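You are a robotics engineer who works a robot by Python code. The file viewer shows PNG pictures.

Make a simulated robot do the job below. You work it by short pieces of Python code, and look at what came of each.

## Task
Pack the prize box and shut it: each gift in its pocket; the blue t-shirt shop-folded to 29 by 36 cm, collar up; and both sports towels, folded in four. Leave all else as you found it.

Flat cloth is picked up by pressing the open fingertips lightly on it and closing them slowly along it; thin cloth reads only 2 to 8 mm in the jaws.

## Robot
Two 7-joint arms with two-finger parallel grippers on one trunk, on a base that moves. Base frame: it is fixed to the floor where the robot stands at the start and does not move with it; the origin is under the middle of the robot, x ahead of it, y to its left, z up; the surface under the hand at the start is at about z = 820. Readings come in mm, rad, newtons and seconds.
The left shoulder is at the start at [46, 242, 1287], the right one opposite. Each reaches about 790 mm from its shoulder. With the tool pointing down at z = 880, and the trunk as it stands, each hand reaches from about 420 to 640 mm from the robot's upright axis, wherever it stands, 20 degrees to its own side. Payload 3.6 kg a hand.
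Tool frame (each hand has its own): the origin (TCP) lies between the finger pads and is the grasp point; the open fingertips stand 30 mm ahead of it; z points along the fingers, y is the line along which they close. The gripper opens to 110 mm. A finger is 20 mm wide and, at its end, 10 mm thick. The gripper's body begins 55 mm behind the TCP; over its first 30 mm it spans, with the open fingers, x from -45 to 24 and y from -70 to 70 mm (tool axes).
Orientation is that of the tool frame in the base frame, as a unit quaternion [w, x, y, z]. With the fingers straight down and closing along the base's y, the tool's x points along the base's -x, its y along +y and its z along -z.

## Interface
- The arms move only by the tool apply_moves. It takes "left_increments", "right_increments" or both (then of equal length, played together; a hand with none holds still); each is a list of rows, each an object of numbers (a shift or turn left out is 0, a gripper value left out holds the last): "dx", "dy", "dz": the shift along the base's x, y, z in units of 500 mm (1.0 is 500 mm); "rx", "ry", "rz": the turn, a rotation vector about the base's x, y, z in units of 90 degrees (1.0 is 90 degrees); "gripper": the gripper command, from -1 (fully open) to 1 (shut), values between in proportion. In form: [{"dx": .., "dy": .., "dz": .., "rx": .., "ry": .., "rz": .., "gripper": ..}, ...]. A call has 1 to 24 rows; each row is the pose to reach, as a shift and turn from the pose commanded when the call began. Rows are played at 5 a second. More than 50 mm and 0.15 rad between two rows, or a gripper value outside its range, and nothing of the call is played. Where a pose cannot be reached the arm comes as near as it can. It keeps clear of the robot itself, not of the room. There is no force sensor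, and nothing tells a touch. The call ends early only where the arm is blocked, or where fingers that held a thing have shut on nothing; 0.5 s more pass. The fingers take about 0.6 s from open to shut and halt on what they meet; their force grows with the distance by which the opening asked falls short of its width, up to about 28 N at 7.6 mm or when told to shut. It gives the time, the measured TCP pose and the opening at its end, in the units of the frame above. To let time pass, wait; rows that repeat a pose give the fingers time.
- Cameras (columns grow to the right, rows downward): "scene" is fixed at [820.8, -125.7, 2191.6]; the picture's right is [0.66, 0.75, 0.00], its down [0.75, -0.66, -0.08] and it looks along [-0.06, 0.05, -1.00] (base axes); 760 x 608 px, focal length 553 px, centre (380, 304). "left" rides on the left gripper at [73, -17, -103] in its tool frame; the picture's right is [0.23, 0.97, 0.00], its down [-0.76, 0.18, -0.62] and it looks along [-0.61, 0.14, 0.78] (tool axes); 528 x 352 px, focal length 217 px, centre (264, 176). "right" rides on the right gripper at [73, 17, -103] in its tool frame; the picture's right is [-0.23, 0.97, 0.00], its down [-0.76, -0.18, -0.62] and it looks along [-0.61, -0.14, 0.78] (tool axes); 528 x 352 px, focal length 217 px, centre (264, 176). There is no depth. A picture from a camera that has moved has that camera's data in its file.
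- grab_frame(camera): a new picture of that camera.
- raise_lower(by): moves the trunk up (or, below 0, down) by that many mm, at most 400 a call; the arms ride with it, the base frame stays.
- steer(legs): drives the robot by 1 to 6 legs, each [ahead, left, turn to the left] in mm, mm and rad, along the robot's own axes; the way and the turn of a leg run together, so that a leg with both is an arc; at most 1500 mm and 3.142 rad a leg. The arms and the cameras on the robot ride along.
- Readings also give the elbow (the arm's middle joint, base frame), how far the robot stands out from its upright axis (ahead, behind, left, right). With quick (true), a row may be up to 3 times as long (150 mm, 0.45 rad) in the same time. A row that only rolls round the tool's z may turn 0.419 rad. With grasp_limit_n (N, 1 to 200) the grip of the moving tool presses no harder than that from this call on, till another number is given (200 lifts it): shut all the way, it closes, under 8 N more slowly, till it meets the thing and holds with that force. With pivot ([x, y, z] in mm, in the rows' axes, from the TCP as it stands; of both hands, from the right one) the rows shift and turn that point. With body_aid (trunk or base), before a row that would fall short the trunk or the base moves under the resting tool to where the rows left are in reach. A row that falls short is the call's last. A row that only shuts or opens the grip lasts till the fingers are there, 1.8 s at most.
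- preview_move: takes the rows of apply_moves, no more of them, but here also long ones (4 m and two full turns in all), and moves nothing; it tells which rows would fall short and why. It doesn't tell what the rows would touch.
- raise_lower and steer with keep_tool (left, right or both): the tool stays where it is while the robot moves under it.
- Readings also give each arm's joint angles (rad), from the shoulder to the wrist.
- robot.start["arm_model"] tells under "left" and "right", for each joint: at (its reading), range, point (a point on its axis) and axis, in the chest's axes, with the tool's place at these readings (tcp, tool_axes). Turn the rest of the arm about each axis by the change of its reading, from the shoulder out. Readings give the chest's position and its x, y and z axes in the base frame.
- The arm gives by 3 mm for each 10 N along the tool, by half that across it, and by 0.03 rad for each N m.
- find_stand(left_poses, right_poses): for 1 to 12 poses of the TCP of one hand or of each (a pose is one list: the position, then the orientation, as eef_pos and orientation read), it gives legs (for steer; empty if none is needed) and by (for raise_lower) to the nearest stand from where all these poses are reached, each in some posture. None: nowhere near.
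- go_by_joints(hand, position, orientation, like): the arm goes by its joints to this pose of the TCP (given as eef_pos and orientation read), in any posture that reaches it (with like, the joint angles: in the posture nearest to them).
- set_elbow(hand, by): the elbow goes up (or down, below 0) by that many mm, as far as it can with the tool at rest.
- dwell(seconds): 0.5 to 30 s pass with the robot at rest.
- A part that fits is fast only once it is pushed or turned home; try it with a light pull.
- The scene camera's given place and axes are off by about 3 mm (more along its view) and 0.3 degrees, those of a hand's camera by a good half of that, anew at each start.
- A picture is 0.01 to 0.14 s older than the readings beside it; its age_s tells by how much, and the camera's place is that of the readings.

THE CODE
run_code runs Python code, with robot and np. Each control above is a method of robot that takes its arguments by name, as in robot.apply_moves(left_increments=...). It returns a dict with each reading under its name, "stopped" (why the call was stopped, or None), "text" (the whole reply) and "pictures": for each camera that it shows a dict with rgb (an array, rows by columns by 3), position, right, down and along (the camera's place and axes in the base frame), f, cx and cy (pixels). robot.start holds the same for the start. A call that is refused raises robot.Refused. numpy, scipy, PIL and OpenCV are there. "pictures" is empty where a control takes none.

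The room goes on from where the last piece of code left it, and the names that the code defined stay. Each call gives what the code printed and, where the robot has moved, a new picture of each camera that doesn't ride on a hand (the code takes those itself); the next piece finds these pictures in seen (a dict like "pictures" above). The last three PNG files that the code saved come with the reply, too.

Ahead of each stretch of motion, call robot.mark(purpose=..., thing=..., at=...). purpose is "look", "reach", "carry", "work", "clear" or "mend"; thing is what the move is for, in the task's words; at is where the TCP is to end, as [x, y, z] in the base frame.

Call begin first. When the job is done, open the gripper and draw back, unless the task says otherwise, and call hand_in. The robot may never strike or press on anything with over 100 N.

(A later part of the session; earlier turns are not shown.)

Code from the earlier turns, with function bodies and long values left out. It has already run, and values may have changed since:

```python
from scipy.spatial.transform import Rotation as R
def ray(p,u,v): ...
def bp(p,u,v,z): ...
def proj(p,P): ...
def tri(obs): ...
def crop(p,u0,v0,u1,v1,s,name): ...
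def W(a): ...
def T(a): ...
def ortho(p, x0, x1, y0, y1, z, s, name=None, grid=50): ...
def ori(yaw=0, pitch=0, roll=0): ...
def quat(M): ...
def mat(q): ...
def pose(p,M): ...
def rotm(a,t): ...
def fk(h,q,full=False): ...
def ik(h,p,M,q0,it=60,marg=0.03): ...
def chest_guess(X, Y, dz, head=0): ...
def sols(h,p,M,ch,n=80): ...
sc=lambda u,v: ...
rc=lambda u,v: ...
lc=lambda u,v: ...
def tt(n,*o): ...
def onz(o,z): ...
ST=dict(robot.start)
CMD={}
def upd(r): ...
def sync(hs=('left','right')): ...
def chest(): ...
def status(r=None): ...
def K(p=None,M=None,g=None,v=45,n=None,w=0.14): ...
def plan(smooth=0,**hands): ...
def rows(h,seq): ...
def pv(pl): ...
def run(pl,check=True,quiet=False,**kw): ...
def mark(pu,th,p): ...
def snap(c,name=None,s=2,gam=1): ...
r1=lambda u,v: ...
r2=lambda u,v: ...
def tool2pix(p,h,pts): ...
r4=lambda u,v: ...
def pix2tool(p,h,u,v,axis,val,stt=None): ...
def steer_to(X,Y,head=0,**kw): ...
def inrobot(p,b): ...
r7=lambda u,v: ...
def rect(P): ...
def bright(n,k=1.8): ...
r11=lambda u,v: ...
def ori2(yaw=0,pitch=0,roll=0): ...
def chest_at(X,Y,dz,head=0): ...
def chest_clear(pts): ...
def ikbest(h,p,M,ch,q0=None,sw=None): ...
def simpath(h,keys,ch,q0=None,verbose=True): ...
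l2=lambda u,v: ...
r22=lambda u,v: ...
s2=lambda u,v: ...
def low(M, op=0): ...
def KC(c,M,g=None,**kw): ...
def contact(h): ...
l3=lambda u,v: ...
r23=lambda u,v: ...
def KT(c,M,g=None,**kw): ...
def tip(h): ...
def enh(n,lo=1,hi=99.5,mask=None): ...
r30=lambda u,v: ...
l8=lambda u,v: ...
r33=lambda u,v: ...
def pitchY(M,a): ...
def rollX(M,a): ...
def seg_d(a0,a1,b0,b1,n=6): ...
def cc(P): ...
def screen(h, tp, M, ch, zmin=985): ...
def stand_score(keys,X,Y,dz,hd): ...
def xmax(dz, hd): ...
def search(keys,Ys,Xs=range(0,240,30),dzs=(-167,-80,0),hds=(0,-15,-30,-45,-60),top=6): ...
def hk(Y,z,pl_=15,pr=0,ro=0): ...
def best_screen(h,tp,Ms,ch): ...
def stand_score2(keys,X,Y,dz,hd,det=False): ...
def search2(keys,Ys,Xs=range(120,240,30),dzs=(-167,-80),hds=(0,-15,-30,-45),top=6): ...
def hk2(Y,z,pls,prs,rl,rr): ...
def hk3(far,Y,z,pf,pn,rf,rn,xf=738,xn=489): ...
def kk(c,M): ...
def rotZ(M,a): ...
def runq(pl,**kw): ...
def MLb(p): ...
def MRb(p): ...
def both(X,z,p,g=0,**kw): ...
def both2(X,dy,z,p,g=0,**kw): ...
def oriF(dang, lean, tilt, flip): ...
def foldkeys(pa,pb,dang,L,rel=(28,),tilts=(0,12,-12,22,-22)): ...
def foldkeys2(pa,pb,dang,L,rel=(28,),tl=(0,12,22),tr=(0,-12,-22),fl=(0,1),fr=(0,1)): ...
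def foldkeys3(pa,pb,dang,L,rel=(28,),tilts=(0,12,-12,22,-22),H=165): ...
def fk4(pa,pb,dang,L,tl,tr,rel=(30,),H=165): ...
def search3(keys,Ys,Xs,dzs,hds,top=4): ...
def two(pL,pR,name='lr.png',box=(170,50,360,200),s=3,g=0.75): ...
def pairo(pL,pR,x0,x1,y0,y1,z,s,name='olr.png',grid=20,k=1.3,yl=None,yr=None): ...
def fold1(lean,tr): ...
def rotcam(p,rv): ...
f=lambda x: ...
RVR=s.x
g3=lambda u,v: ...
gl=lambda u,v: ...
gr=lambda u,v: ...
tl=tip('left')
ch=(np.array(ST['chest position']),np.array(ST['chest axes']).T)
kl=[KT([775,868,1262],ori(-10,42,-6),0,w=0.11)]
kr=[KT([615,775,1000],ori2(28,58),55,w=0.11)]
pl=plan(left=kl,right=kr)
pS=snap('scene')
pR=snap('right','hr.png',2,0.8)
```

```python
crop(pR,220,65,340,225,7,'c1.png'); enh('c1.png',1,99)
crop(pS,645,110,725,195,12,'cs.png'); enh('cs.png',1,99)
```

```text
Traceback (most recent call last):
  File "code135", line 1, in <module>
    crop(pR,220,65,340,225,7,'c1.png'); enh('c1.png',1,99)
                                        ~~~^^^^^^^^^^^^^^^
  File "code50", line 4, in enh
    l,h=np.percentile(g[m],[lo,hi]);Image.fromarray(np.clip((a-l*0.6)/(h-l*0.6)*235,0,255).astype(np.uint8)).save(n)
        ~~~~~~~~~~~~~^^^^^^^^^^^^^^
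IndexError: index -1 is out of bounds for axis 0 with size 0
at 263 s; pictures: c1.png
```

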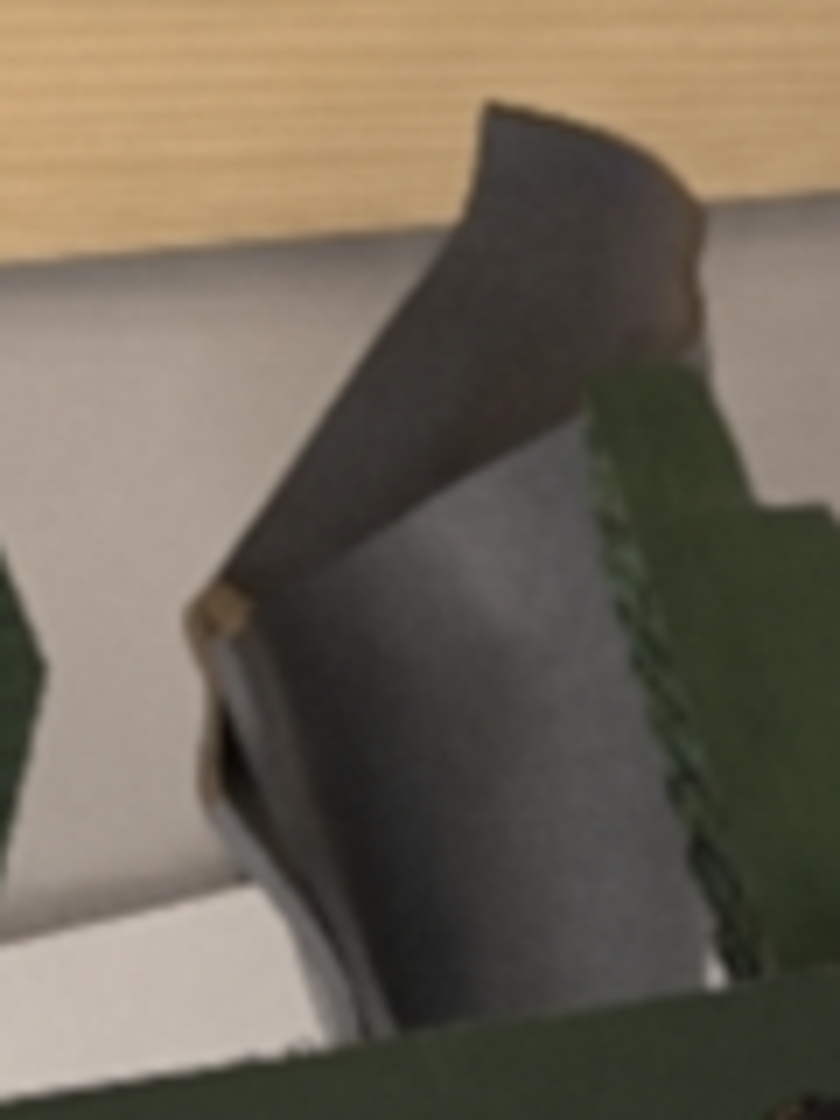

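```python
crop(pS,645,110,725,195,12,'cs.png'); bright('cs.png',1.5)
prc=rotcam(pR,RVR)
r1=lambda u,v:(prc,220+u/7,65+v/7); s1=lambda u,v:(pS,560+u/5,40+v/5)
for nm,a,b in (('A upper/upper',r1(208,805),s1(508,585)),('A upper/lower',r1(208,805),s1(511,603)),('C lower/lower',r1(222,632),s1(511,603)),('C lower/upper',r1(222,632),s1(508,585)),('bottom',r1(489,100),s1(590,645))):
    X=tt(nm,a,b);print('   from tip',(X-tip('left')).round(),np.linalg.norm(X-tip('left')).round())
```

```text
A upper/upper [ 765.1  791.8 1034.2] [array([-8.8, -3.5]), array([ 4.8, -4.9])]
   from tip [ -10.  -76. -227.] 240.0
A upper/lower [ 771.7  791.7 1033.7] [array([-10.1,  -4. ]), array([ 5.7, -5.8])]
   from tip [  -3.  -76. -228.] 240.0
C lower/lower [ 772.2  805.5 1002.5] [array([-6.7, -2.7]), array([ 3.8, -3.6])]
   from tip [  -3.  -63. -259.] 267.0
C lower/upper [ 765.4  805.3 1003.7] [array([-5.3, -2.2]), array([ 2.9, -2.8])]
   from tip [ -10.  -63. -258.] 266.0
bottom [802.8 901.  888.2] [array([-6.6, -2.8]), array([ 3.9, -3.9])]
   from tip [  28.   33. -373.] 376.0
at 263 s; pictures: cs.png
```

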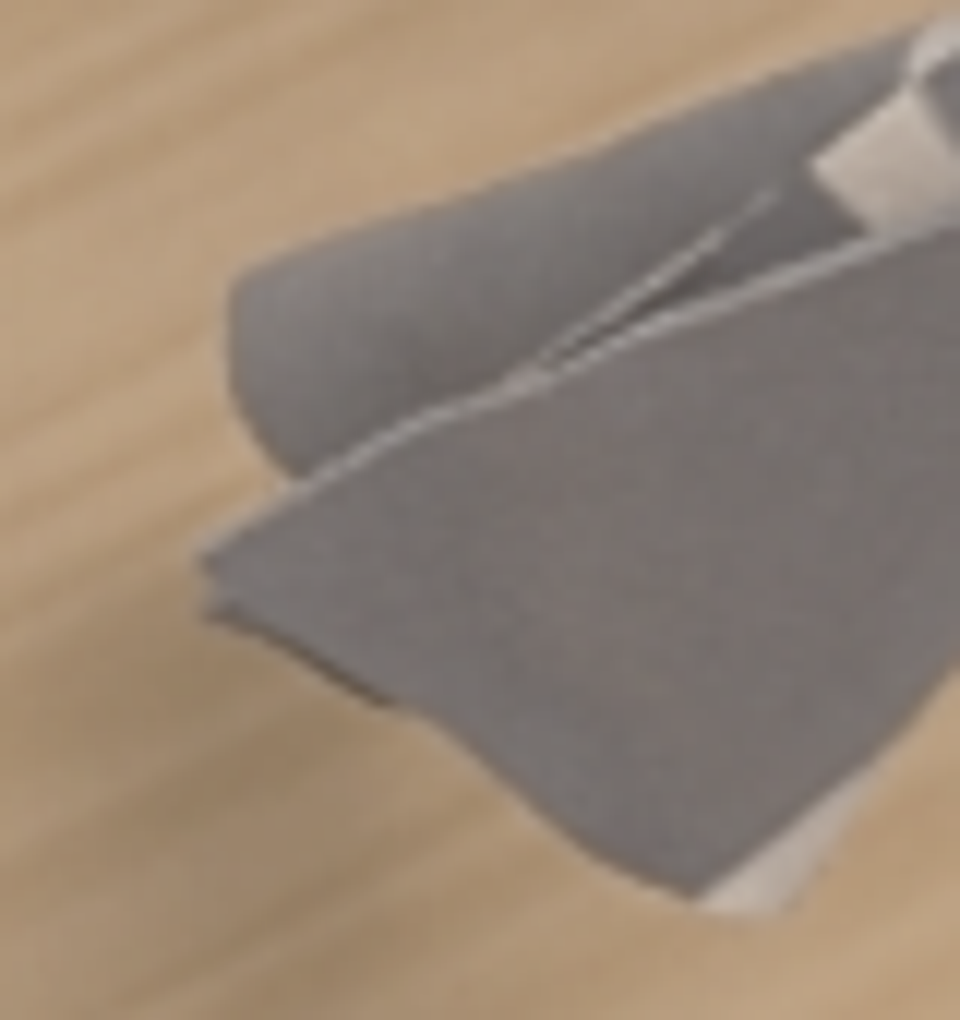

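```python
pS2=snap('scene');pR2=snap('right')
print(np.abs(pR2['rgb'][60:220,230:330].astype(int)-pR['rgb'][60:220,230:330]).mean(), np.abs(pS2['rgb'][100:200,650:740].astype(int)-pS['rgb'][100:200,650:740]).mean(),pR2.get('age_s'))
M=mat(ST['right_orientation']);p=np.array(ST['right_eef_pos'])
for sy in(-1,1):
    P=p+M@np.array([-10,sy*(27.4+5),30]);print('scene px x5',(proj(pS2,P)-[560,40])*5)
    P=p+M@np.array([10,sy*(27.4),30]);print('right px x2',proj(pR2,P)*2)
r0=lambda u,v:(pR,220+u/7,65+v/7)
for nm,a,b in (('A',r0(208,805),s1(508,585)),('C',r0(222,632),s1(511,603)),('bottom',r0(489,100),s1(590,645))):
    X=tt(nm,a,b)
crop(pR2,220,65,340,225,6,'c1.png')
```

```text
9.393208333333334 4.357259259259259 0.03
scene px x5 [263.  378.8]
right px x2 [444.2 271. ]
scene px x5 [338.4 259.4]
right px x2 [604.1 236.6]
A [ 765.6  790.4 1034. ] [array([-8. , -2.9]), array([ 4.3, -4.4])]
C [ 772.5  804.7 1002.3] [array([-6.2, -2.3]), array([ 3.5, -3.3])]
bottom [802.3 901.4 889.8] [array([-7.4, -2.9]), array([ 4.4, -4.4])]
at 267 s; pictures: c1.png
```

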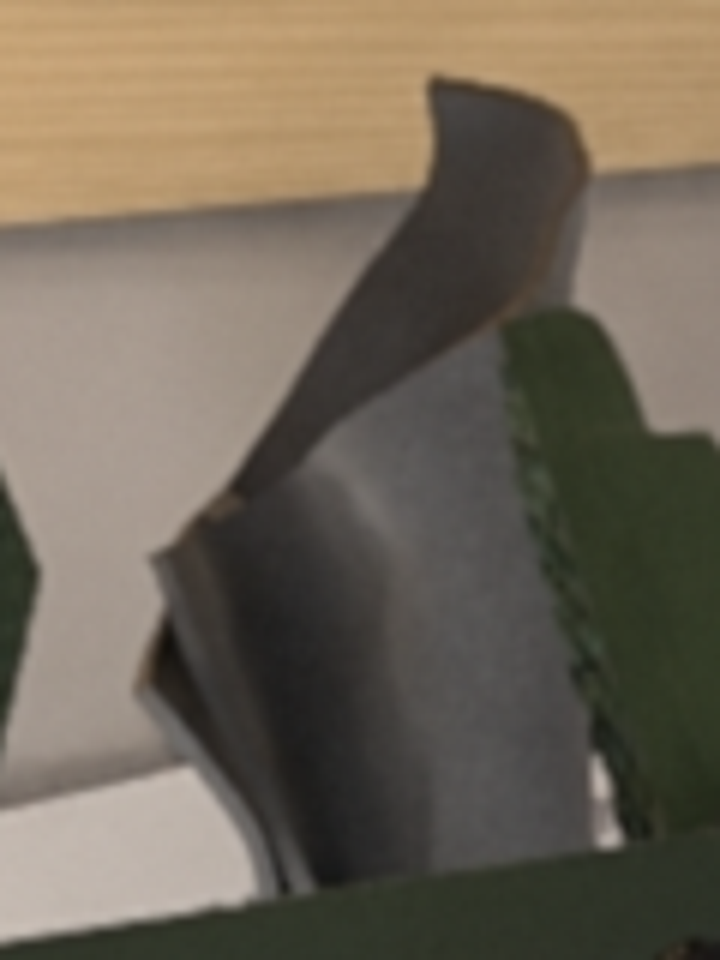

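```python
kl=[KT([780,868,1250],ori(-75,42,5),0,w=0.11),KT([785,868,1235],ori(-135,40,10),0,w=0.11),KT([785,868,1205],ori(-135,40,10),0,n=4)]
kr=[KT([605,750,985],ori2(30,56),55),KT([605,745,965],ori2(30,55),55),K()]
ch=(np.array(ST['chest position']),np.array(ST['chest axes']).T)
for h,ks in (('left',kl),('right',kr[:2])):
    simpath(h,[(CMD[h][0],CMD[h][1])]+[(k['p'],k['M']) for k in ks],ch,np.array(ST[h+'_joint angles']))
pl=plan(left=kl,right=kr);print(len(pl['left']))
runq(pl)
```

```text
l [ 755.  870. 1284.] ep 0 er 0.00 q 2.08 0.47 -1.40 1.55 1.87 -1.82 1.52 elb [ 499. 1122. 1319.] chest 262
l [ 760.  866. 1272.] ep 0 er 0.00 q 2.03 0.38 -1.36 1.51 1.84 -2.03 0.39 elb [ 513. 1096. 1309.] chest 253
l [ 766.  864. 1258.] ep 0 er 0.00 q 1.96 0.32 -1.30 1.46 1.83 -2.18 -0.65 elb [ 524. 1078. 1291.] chest 250
l [ 766.  864. 1228.] ep 0 er 0.00 q 1.90 0.34 -1.32 1.52 1.78 -2.15 -0.63 elb [ 526. 1085. 1274.] chest 246
r [ 593.  763. 1016.] ep 0 er 0.00 q 1.00 0.45 -1.28 2.35 0.70 -1.81 1.64 elb [ 464.  414. 1023.] chest 40
r [ 583.  738. 1002.] ep 0 er 0.00 q 0.98 0.56 -1.29 2.40 0.71 -1.72 1.58 elb [ 450.  380. 1029.] chest 47
r [584. 733. 982.] ep 0 er 0.00 q 0.96 0.59 -1.32 2.38 0.65 -1.65 1.56 elb [ 442.  373. 1026.] chest 52
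27
left T [ 765.5  864.2 1228. ] err [-0.3  0.2  0.4] rot 0.006 open 4.1 q 1.91 0.34 -1.32 1.53 1.78 -2.14 -0.62 elb [ 525. 1086. 1276.]
right T [584.1 733.  982.1] err [ 0.4  0.3 -0.1] rot 0.005 open 54.8 q 0.96 0.59 -1.33 2.38 0.65 -1.66 1.57 elb [ 443.  374. 1026.]
t 276.0 base [163.8 761.2] head 0.3 chest [ 213.   763.5 1208.6] pitch 7.4 [-321.0, 442.0]
at 276 s; pictures: scene
```

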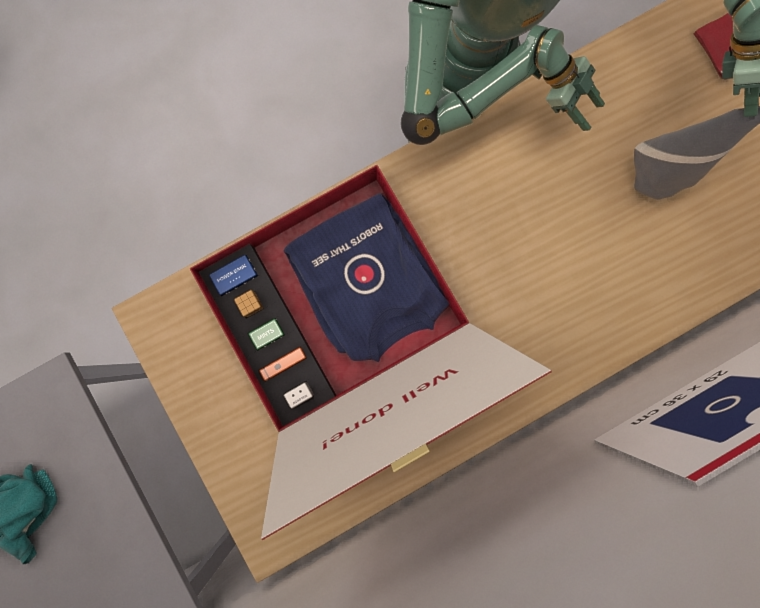

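```python
pS=snap('scene');crop(pS,560,40,760,240,5,'cs.png'); bright('cs.png',1.4)
pL=snap('left','hl.png',2,0.8); pR=snap('right','hr.png',2,0.8)
print(tip('left'),tip('right'))
```

```text
[ 784.8  868.2 1205.4] [605.4 745.2 964.9]
at 278 s; pictures: cs.png, hl.png, hr.png
```

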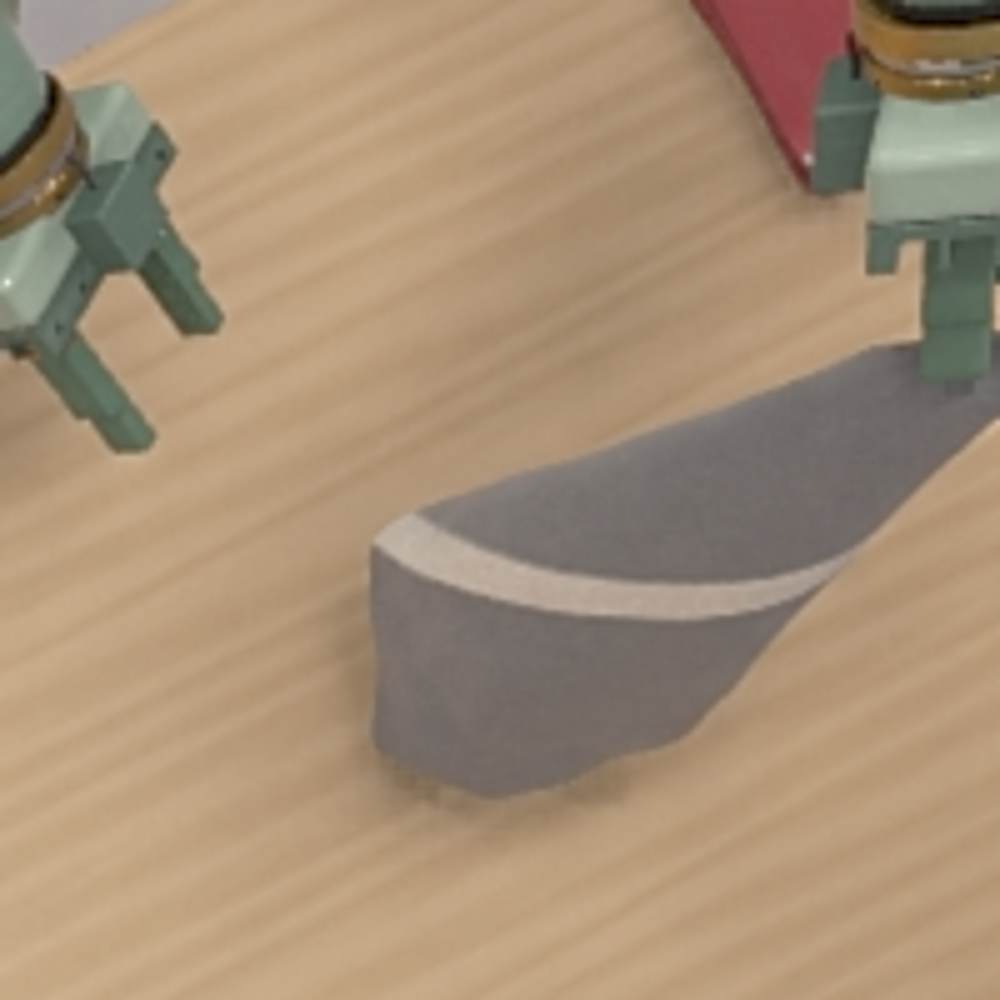

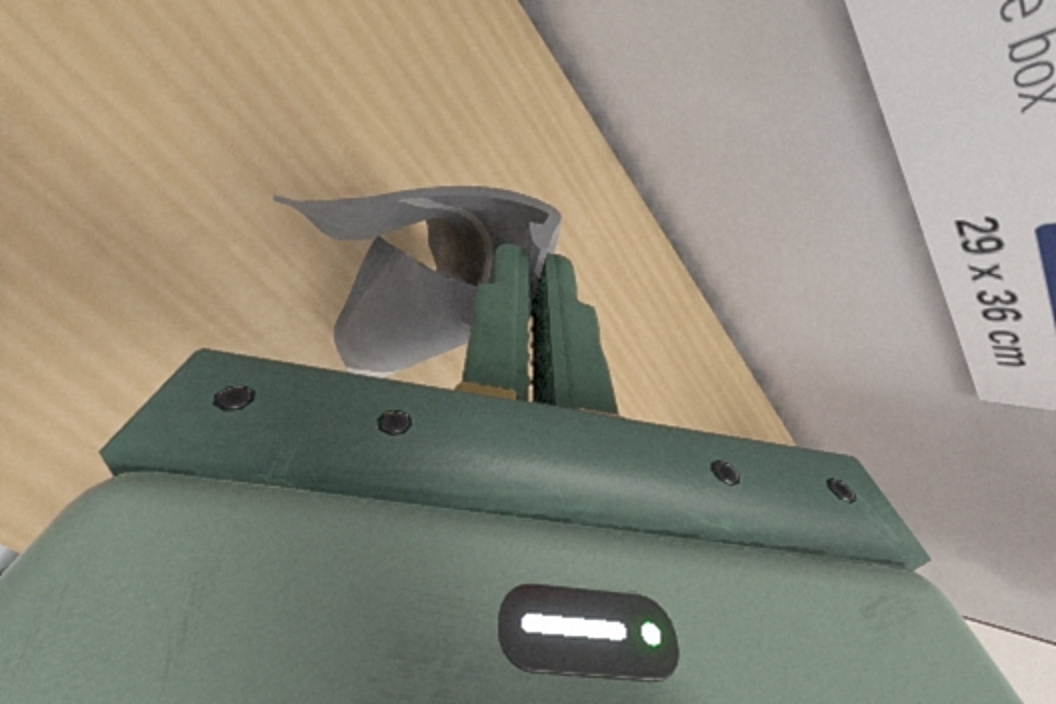

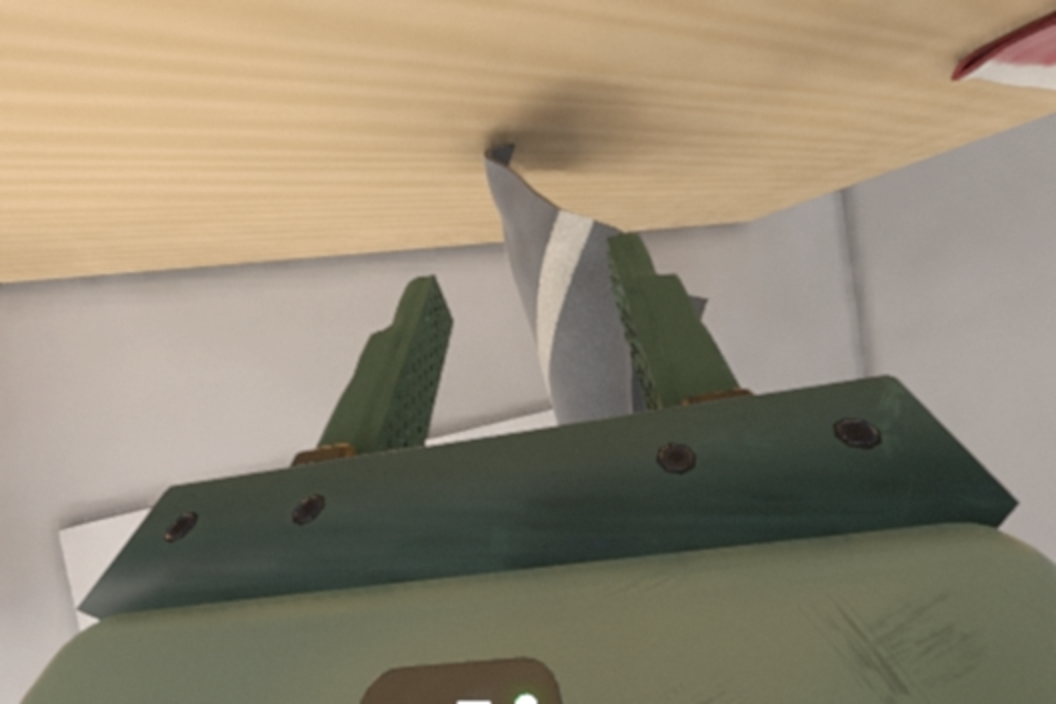

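```python
pL=snap('left');pR=snap('right')
Cc=tt('C',(pL,275/2,197/2),(pR,708/2,298/2))
print(np.linalg.norm(Cc-tip('left')))
for z in (880,910,940): print('flap low edge',z,onz((pL,333/2,239/2),z),'A',onz((pL,380/2,237/2),z+30))
tt('bottom',(pR,505/2,148/2),(pS,560+490/5,40+797/5))
ortho(pL,650,900,750,1050,940,3,'o1.png',20); bright('o1.png',1.5)
crop(pL,120,70,300,200,6,'c1.png'); bright('c1.png',1.5)
```

```text
C [766.5 979.6 983.2] [array([-2.9, -0.4]), array([-2.1,  0.3])]
249.27892064569116
flap low edge 880 [790.9 940.3 880. ] A [819.5 913.9 910. ]
flap low edge 910 [786.9 938.3 910. ] A [813.2 913.6 940. ]
flap low edge 940 [782.9 936.2 940. ] A [807.  913.2 970. ]
bottom [847.2 851.  811. ] [array([0., 0.]), array([-0.,  0.])]
at 280 s; pictures: o1.png, c1.png
```

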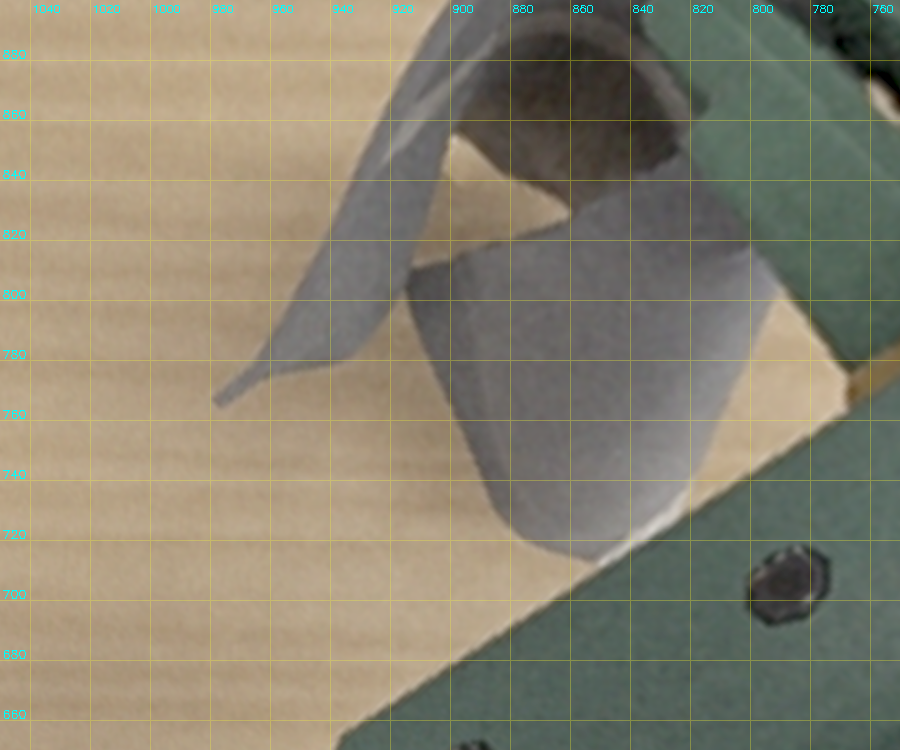

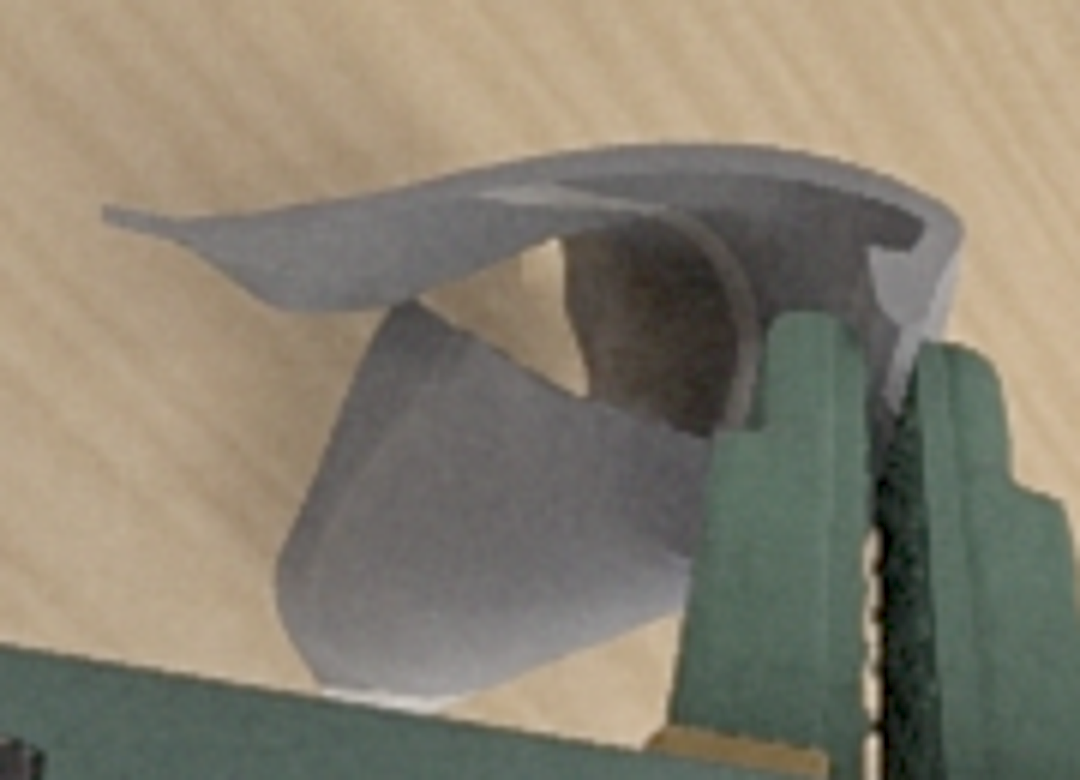

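```python
ch=(np.array(ST['chest position']),np.array(ST['chest axes']).T)
M0=CMD['left'][1];relC=Cc-tip('left');out=[]
for a in (20,35,50,65,80):
    for X in (720,750,780,810):
        for Y in (700,740,780,820,860,900):
            t=np.array([X,Y,1205.]);ml=screen('left',t,rotZ(M0,a),ch)[0]
            c=t+R.from_euler('z',a,degrees=True).apply(relC);best=(-99,0,0)
            for dy in (0,12):
              for pt in (40,50,60):
                yaw=-53+a+dy;d=np.array([np.cos(np.radians(yaw)),np.sin(np.radians(yaw)),0]);Mr=ori2(yaw,pt)
                m=min(screen('right',c-55*d,Mr,ch)[0],screen('right',c+15*d,Mr,ch)[0])
                best=max(best,(m,yaw,pt))
            out.append((round(min(ml,best[0])),a,X,Y,round(ml),round(best[0]),best[1],best[2]))
out.sort(reverse=True)
for o in out[:10]:print(o)
```

```text
(24, 65, 720, 900, 24, 24, 24, 40)
(23, 35, 720, 780, 26, 23, -6, 40)
(22, 50, 750, 860, 28, 22, 9, 40)
(21, 35, 750, 780, 21, 25, -6, 40)
(19, 65, 750, 900, 19, 28, 24, 40)
(19, 50, 720, 860, 29, 19, 9, 40)
(18, 50, 720, 820, 18, 20, 9, 40)
(18, 20, 750, 740, 25, 18, -21, 40)
(17, 20, 780, 740, 17, 18, -21, 40)
(16, 20, 720, 740, 28, 16, -21, 40)
at 280 s; pictures: none, as the robot has not moved
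```

```python
t=np.array([752,858,1205.]);c=t+R.from_euler('z',50,degrees=True).apply(relC);print(c)
yaw=7;d=np.array([np.cos(np.radians(yaw)),np.sin(np.radians(yaw)),0]);MRc=ori2(yaw,42)
pre=c-60*d+[0,0,5]
kl=[KT([775,865,1222],rotZ(M0,14),0,n=3),KT([755,859,1222],rotZ(M0,46),0,n=6),KT(t,rotZ(M0,50),0,n=3)]
kr=[KT([595,760,975],ori2(24,52),55),KT(pre-[12,10,0],ori2(10,44),55),KT(pre,MRc,55)]
for h,ks in (('left',kl),('right',kr)):
    simpath(h,[(CMD[h][0],CMD[h][1])]+[(k['p'],k['M']) for k in ks],ch,np.array(ST[h+'_joint angles']))
pl=plan(smooth=1,left=kl,right=kr);print(len(pl['left']))
runq(pl)
```

```text
[654.9 915.6 982.7]
l [ 766.  864. 1228.] ep 0 er 0.00 q 1.91 0.34 -1.32 1.52 1.78 -2.14 -0.63 elb [ 526. 1085. 1275.] chest 246
l [ 757.  856. 1245.] ep 0 er 0.00 q 2.03 0.24 -1.45 1.41 1.96 -2.29 -0.31 elb [ 523. 1053. 1310.] chest 239
l [ 744.  842. 1245.] ep 0 er 0.00 q 2.21 -0.04 -1.79 1.02 2.41 -2.48 0.22 elb [ 506.  967. 1351.] chest 215
l [ 743.  841. 1228.] ep 0 er 0.00 q 2.20 -0.06 -1.85 1.00 2.45 -2.48 0.29 elb [ 507.  959. 1346.] chest 212
r [584. 733. 982.] ep 0 er 0.00 q 0.96 0.59 -1.33 2.38 0.65 -1.65 1.57 elb [ 443.  373. 1027.] chest 52
r [573. 750. 993.] ep 0 er 0.00 q 0.94 0.43 -1.28 2.37 0.80 -2.00 1.75 elb [ 454.  419. 1009.] chest 27
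r [ 563.  895. 1009.] ep 0 er 0.00 q 0.87 -0.24 -1.22 1.86 0.98 -2.58 2.12 elb [440. 625. 994.] chest 27
r [ 575.  906. 1010.] ep 0 er 0.00 q 0.89 -0.30 -1.18 1.75 0.99 -2.58 2.13 elb [ 441.  642. 1004.] chest 40
12
left T [ 742.6  840.7 1228. ] err [-0.1  0.1  0.4] rot 0.004 open 3.8 q 2.21 -0.07 -1.86 1.00 2.47 -2.46 0.27 elb [ 506.  959. 1349.]
right T [ 575.   906.  1010.2] err [-0.4  0.1  0.2] rot 0.001 open 54.8 q 0.86 -0.31 -1.17 1.75 0.95 -2.58 2.10 elb [434. 644. 999.]
t 282.6 base [163.8 761.2] head 0.3 chest [ 213.1  763.6 1208.1] pitch 7.4 [-321.0, 442.0]
at 283 s; pictures: scene
```

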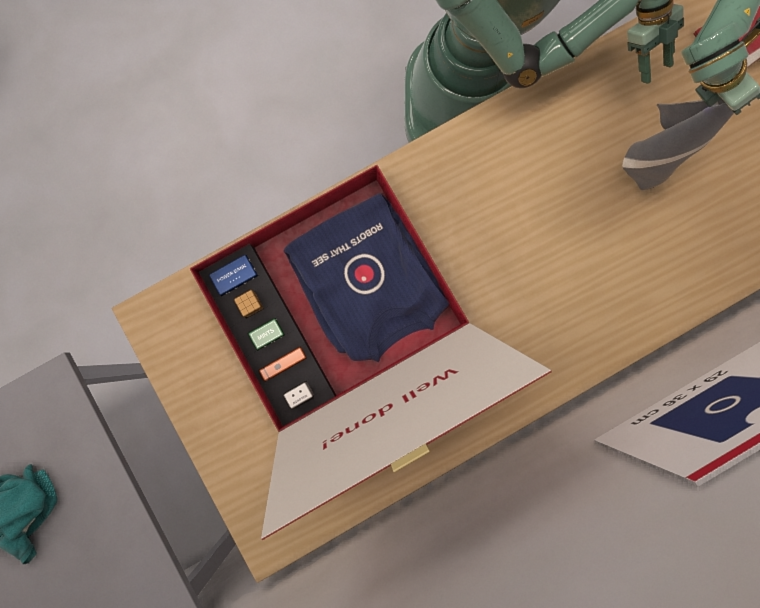

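```python
pS=snap('scene');crop(pS,560,40,760,240,5,'cs.png'); bright('cs.png',1.4)
pL=snap('left','hl.png',2,0.8); pR=snap('right','hr.png',2,0.8)
print(tip('left'),tip('right'))
```

```text
[ 751.9  858.  1205.3] [594.9 908.4 987.9]
at 283 s; pictures: cs.png, hl.png, hr.png
```

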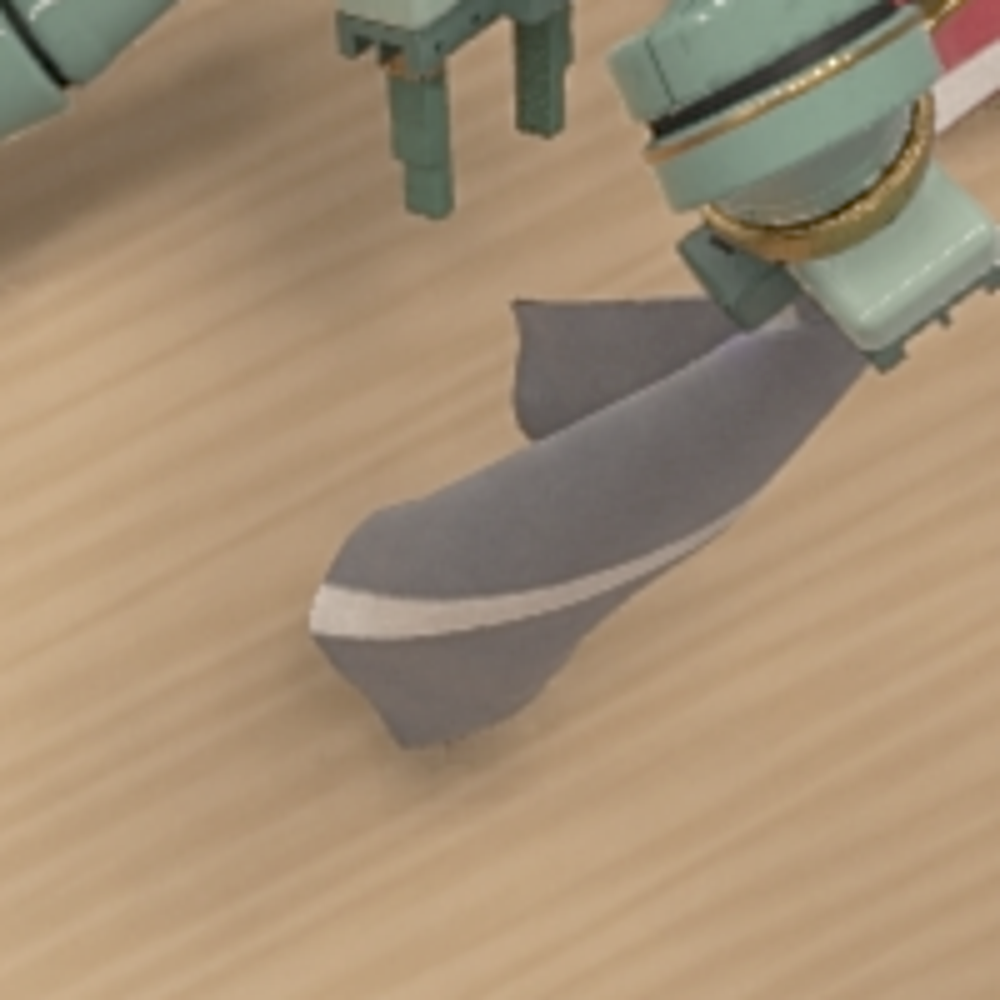

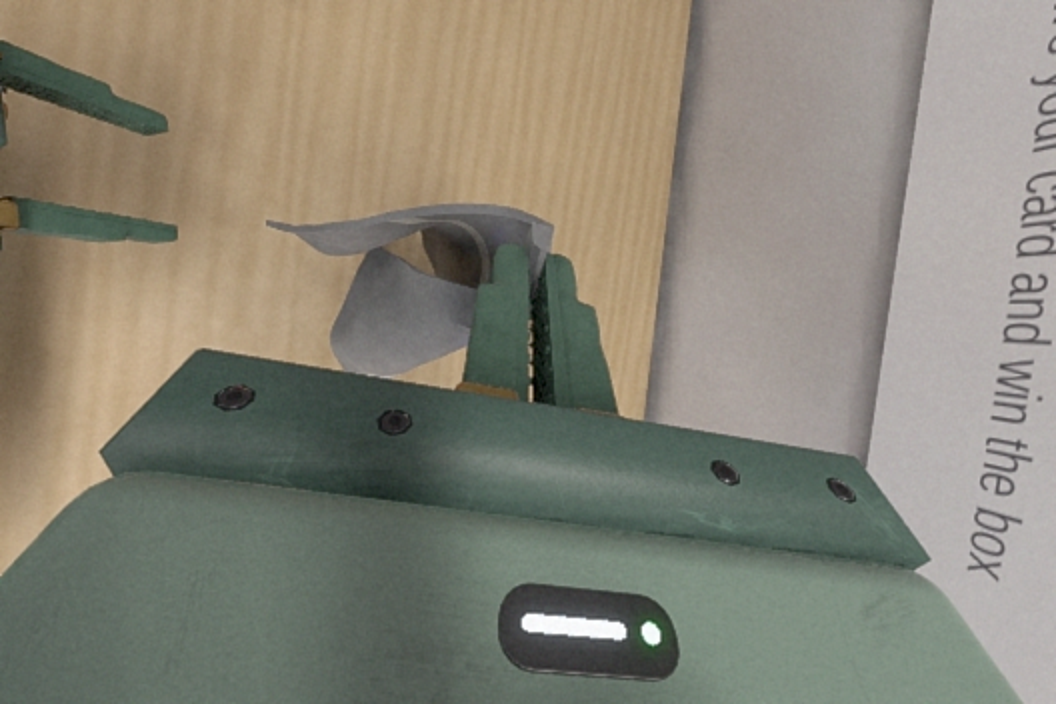

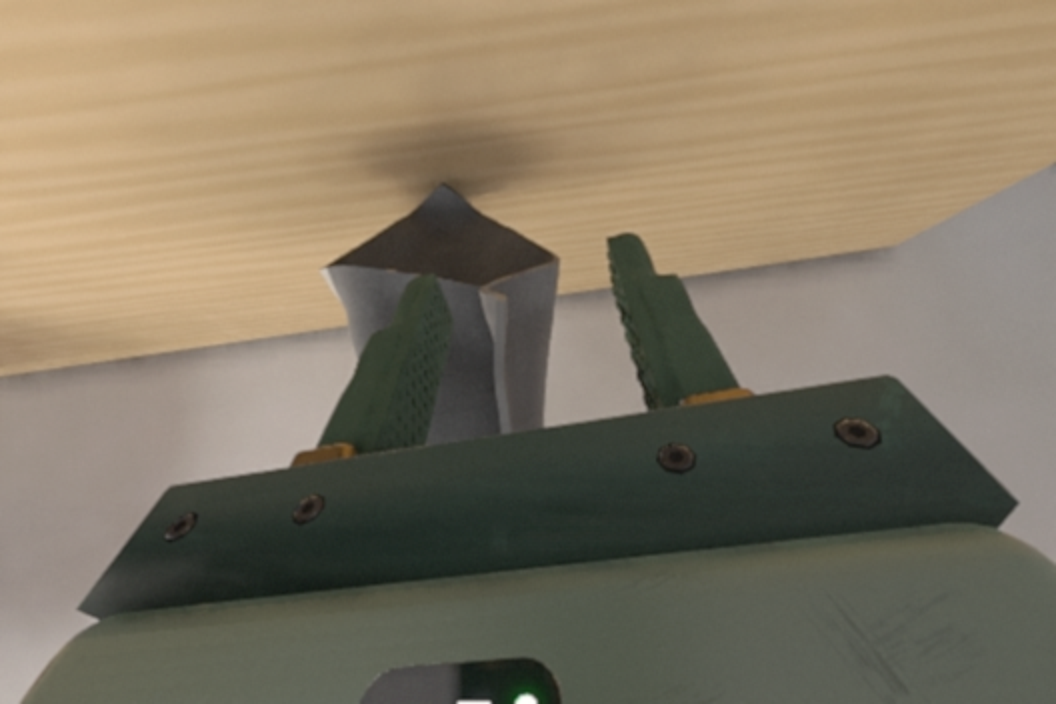

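```python
crop(pR,200,110,320,230,8,'c1.png'); bright('c1.png',1.6)
Cc=tt('C',(pL,266/2,222/2),(pR,499/2,294/2))
tt('C scene',(pS,560+512/5,40+300/5),(pR,499/2,294/2))
M=mat(ST['right_orientation']);p=np.array(ST['right_eef_pos'])
for sy in(-1,1):
    P=p+M@np.array([-10,sy*32.4,30]);print('pred left px x2',proj(pL,P)*2,'scene',(proj(pS,P)-[560,40])*5)
for z in (950,970): print(z,onz((pL,266/2,222/2),z),onz((pL,297/2,230/2),z),onz((pL,340/2,226/2),z+20),onz((pL,380/2,248/2),z))
```

```text
C [652.2 896.2 972.8] [array([-0.4,  2.2]), array([3.3, 0. ])]
C scene [653.7 891.2 970.5] [array([ 1. , -0.4]), array([-1.9, -0.9])]
pred left px x2 [174.9 236.5] scene [461.8 199.7]
pred left px x2 [165.1 128.5] scene [574.6 117.3]
950 [650.5 902.9 950. ] [671.5 900.9 950. ] [701.2 906.6 970. ] [734.3 897.8 950. ]
970 [652.3 899.8 970. ] [672.3 897.9 970. ] [700.4 903.1 990. ] [731.8 895.  970. ]
at 283 s; pictures: c1.png
```

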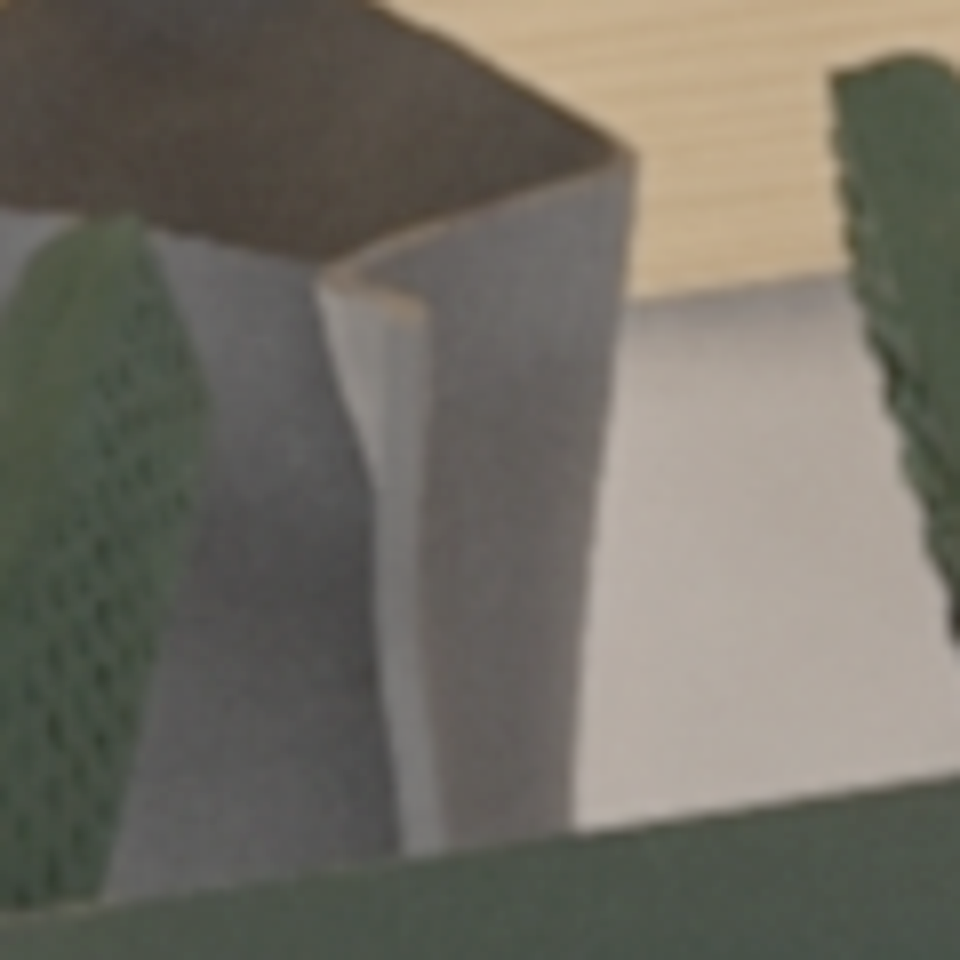

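```python
MRc=ori2(5,42)
pl=plan(right=[KT([640,894,984],MRc,38,v=25),KT([672,894,982],MRc,36,v=18),KT([672.3,894,982],MRc,0,n=5)])
runq(pl)
r=robot.apply_moves(right_increments=[dict(gripper=1.0)]);upd(r);print(ST['right_opening'],ST['left_opening'],r['stopped'])
pS=snap('scene');crop(pS,560,40,760,240,5,'cs.png'); bright('cs.png',1.4)
pL=snap('left','hl.png',2,0.8); pR=snap('right','hr.png',2,0.8)
```

```text
left T [ 742.2  840.8 1228.2] err [-0.5  0.2  0.6] rot 0.004 open 3.8 q 2.21 -0.07 -1.86 1.00 2.47 -2.46 0.28 elb [ 505.  958. 1349.]
right T [ 652.4  892.1 1004.5] err [ 0.1 -0.1  0.2] rot 0.007 open 3.0 q 1.05 -0.22 -1.15 1.57 0.93 -2.25 1.94 elb [ 478.  618. 1036.]
t 286.2 base [163.8 761.2] head 0.3 chest [ 213.   763.5 1208.1] pitch 7.4 [-321.0, 442.0]
3.0 3.8 None
at 287 s; pictures: scene, cs.png, hl.png, hr.png
```

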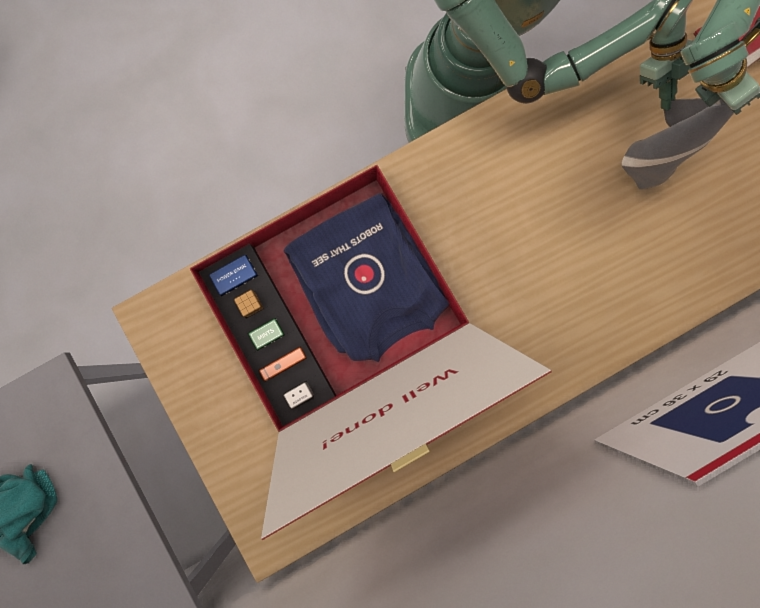

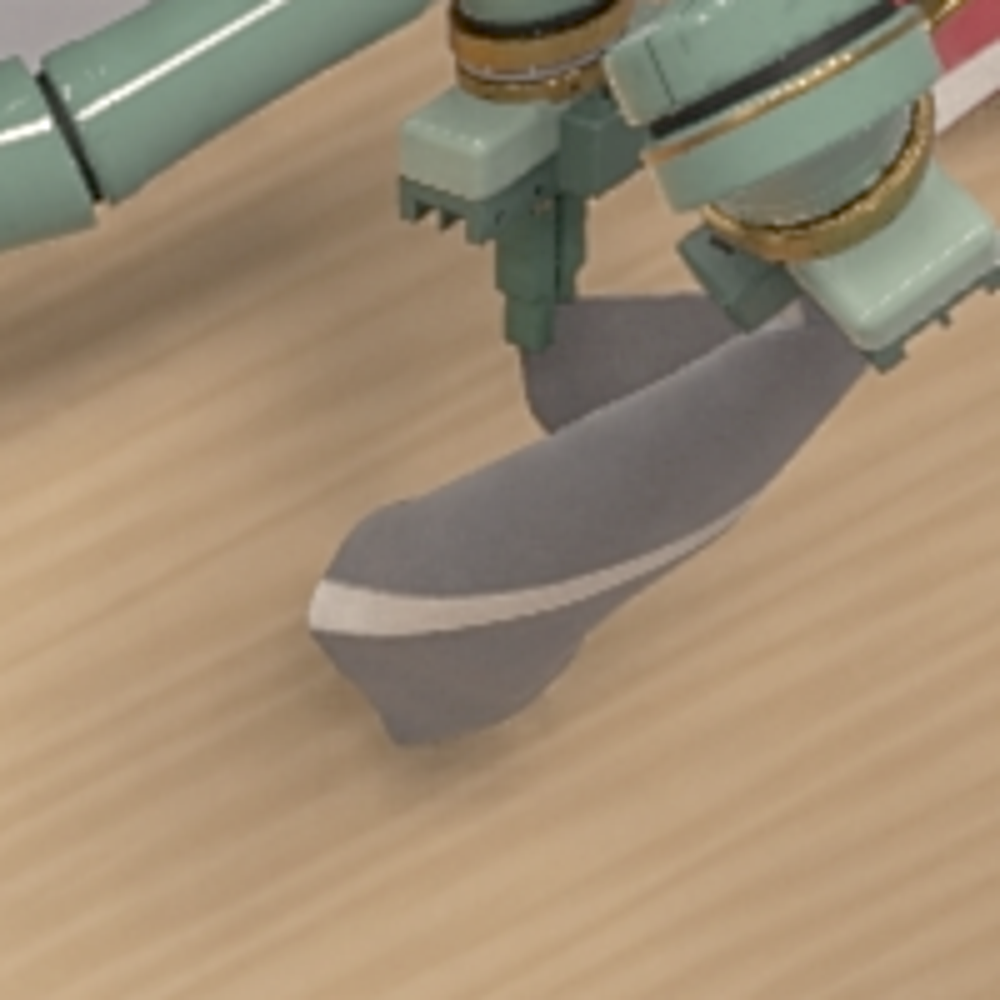

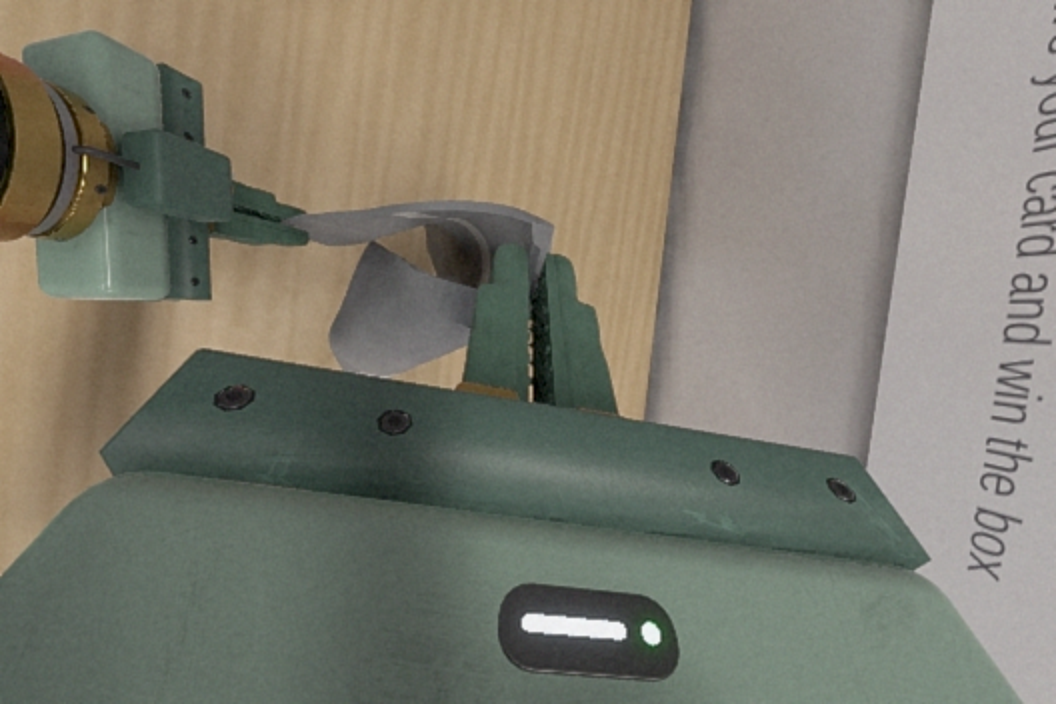

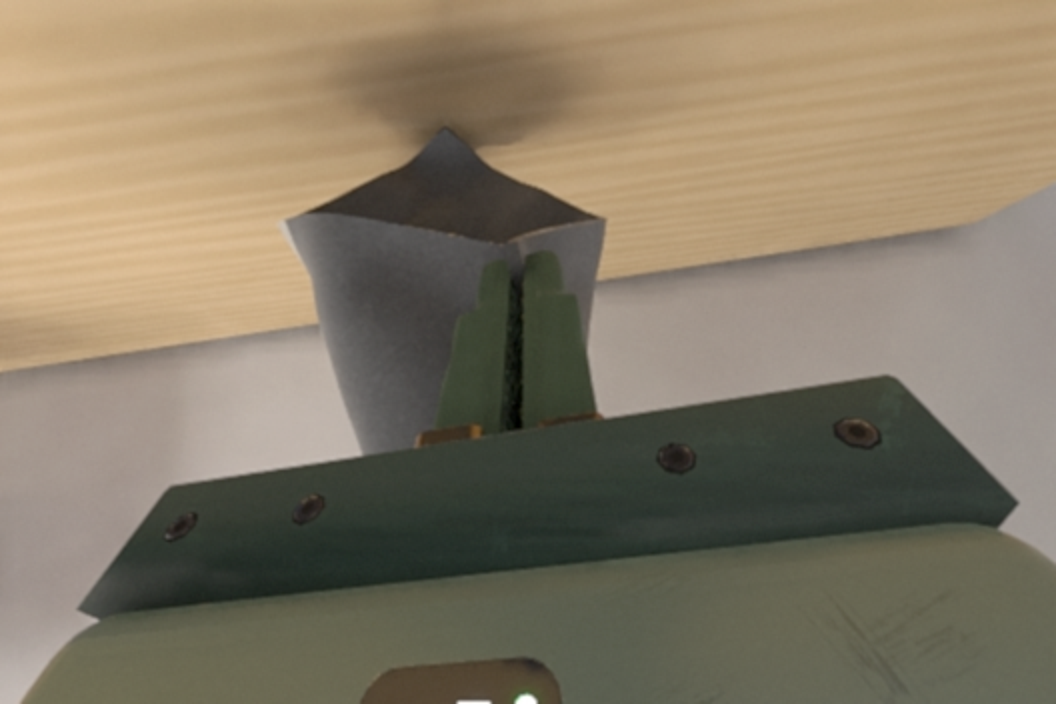

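```python
mark('work','grey sports towel (spread)',[700,885,1190])
ML0=CMD['left'][1];MLe=ori(45,22,-28)
def slerp(A,B,s): return R.from_rotvec(R.from_matrix(B@A.T).as_rotvec()*s).as_matrix()@A
kl=[KT([748,880,1215],ori(-45,36,10),0,w=0.12),KT([730,890,1205],ori(0,32,-10),0,w=0.12),KT([705,885,1160],MLe,0,w=0.12)]
kr=[KT([615,812,1025],ori2(38,40),0,v=35),KT([642,698,1095],pitchY(ori2(72,18),18),0,v=35),KT([705,636,1160],ori(90,28,0),0,v=35)]
ch=(np.array(ST['chest position']),np.array(ST['chest axes']).T)
for h,ks in (('left',kl),('right',kr)):
    simpath(h,[(CMD[h][0],CMD[h][1])]+[(k['p'],k['M']) for k in ks],ch,np.array(ST[h+'_joint angles']))
pl=plan(smooth=1,left=kl,right=kr);print(len(pl['left']))
tp=lambda o:o[0]+T(o[1]@np.array([0,0,30.]))
print([round(np.linalg.norm(tp(a)-tp(b))) for a,b in zip(pl['left'],pl['right'])])
print(pv(pl))
```

```text
l [ 743.  841. 1228.] ep 0 er 0.00 q 2.21 -0.07 -1.86 1.00 2.46 -2.46 0.27 elb [ 506.  958. 1348.] chest 211
l [ 730.  876. 1239.] ep 0 er 0.00 q 2.26 0.41 -1.72 1.62 2.02 -1.84 0.92 elb [ 486. 1104. 1359.] chest 237
l [ 714.  894. 1230.] ep 0 er 0.00 q 2.26 0.62 -1.72 1.74 2.06 -1.53 1.64 elb [ 462. 1165. 1346.] chest 244
l [ 694.  898. 1185.] ep 0 er 0.00 q 2.18 0.79 -1.76 1.82 2.17 -1.21 2.24 elb [ 446. 1208. 1311.] chest 250
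r [ 652.  892. 1004.] ep 0 er 0.00 q 1.05 -0.22 -1.15 1.57 0.92 -2.25 1.94 elb [ 479.  618. 1035.] chest 100
r [ 600.  800. 1048.] ep 0 er 0.00 q 1.02 0.18 -0.98 2.15 1.35 -2.19 1.47 elb [ 487.  491. 1023.] chest 84
r [ 630.  689. 1121.] ep 0 er 0.00 q 1.30 0.45 -0.82 2.09 2.01 -2.36 0.89 elb [ 510.  408. 1112.] chest 171
r [ 691.  636. 1186.] ep 0 er 0.00 q 1.60 0.46 -0.95 1.83 2.20 -2.64 0.63 elb [ 525.  407. 1195.] chest 229
27
[236, 233, 231, 230, 231, 232, 234, 237, 239, 236, 232, 229, 227, 226, 227, 230, 233, 236, 235, 232, 231, 231, 232, 235, 239, 243, 249]
True
at 287 s; pictures: scene
```

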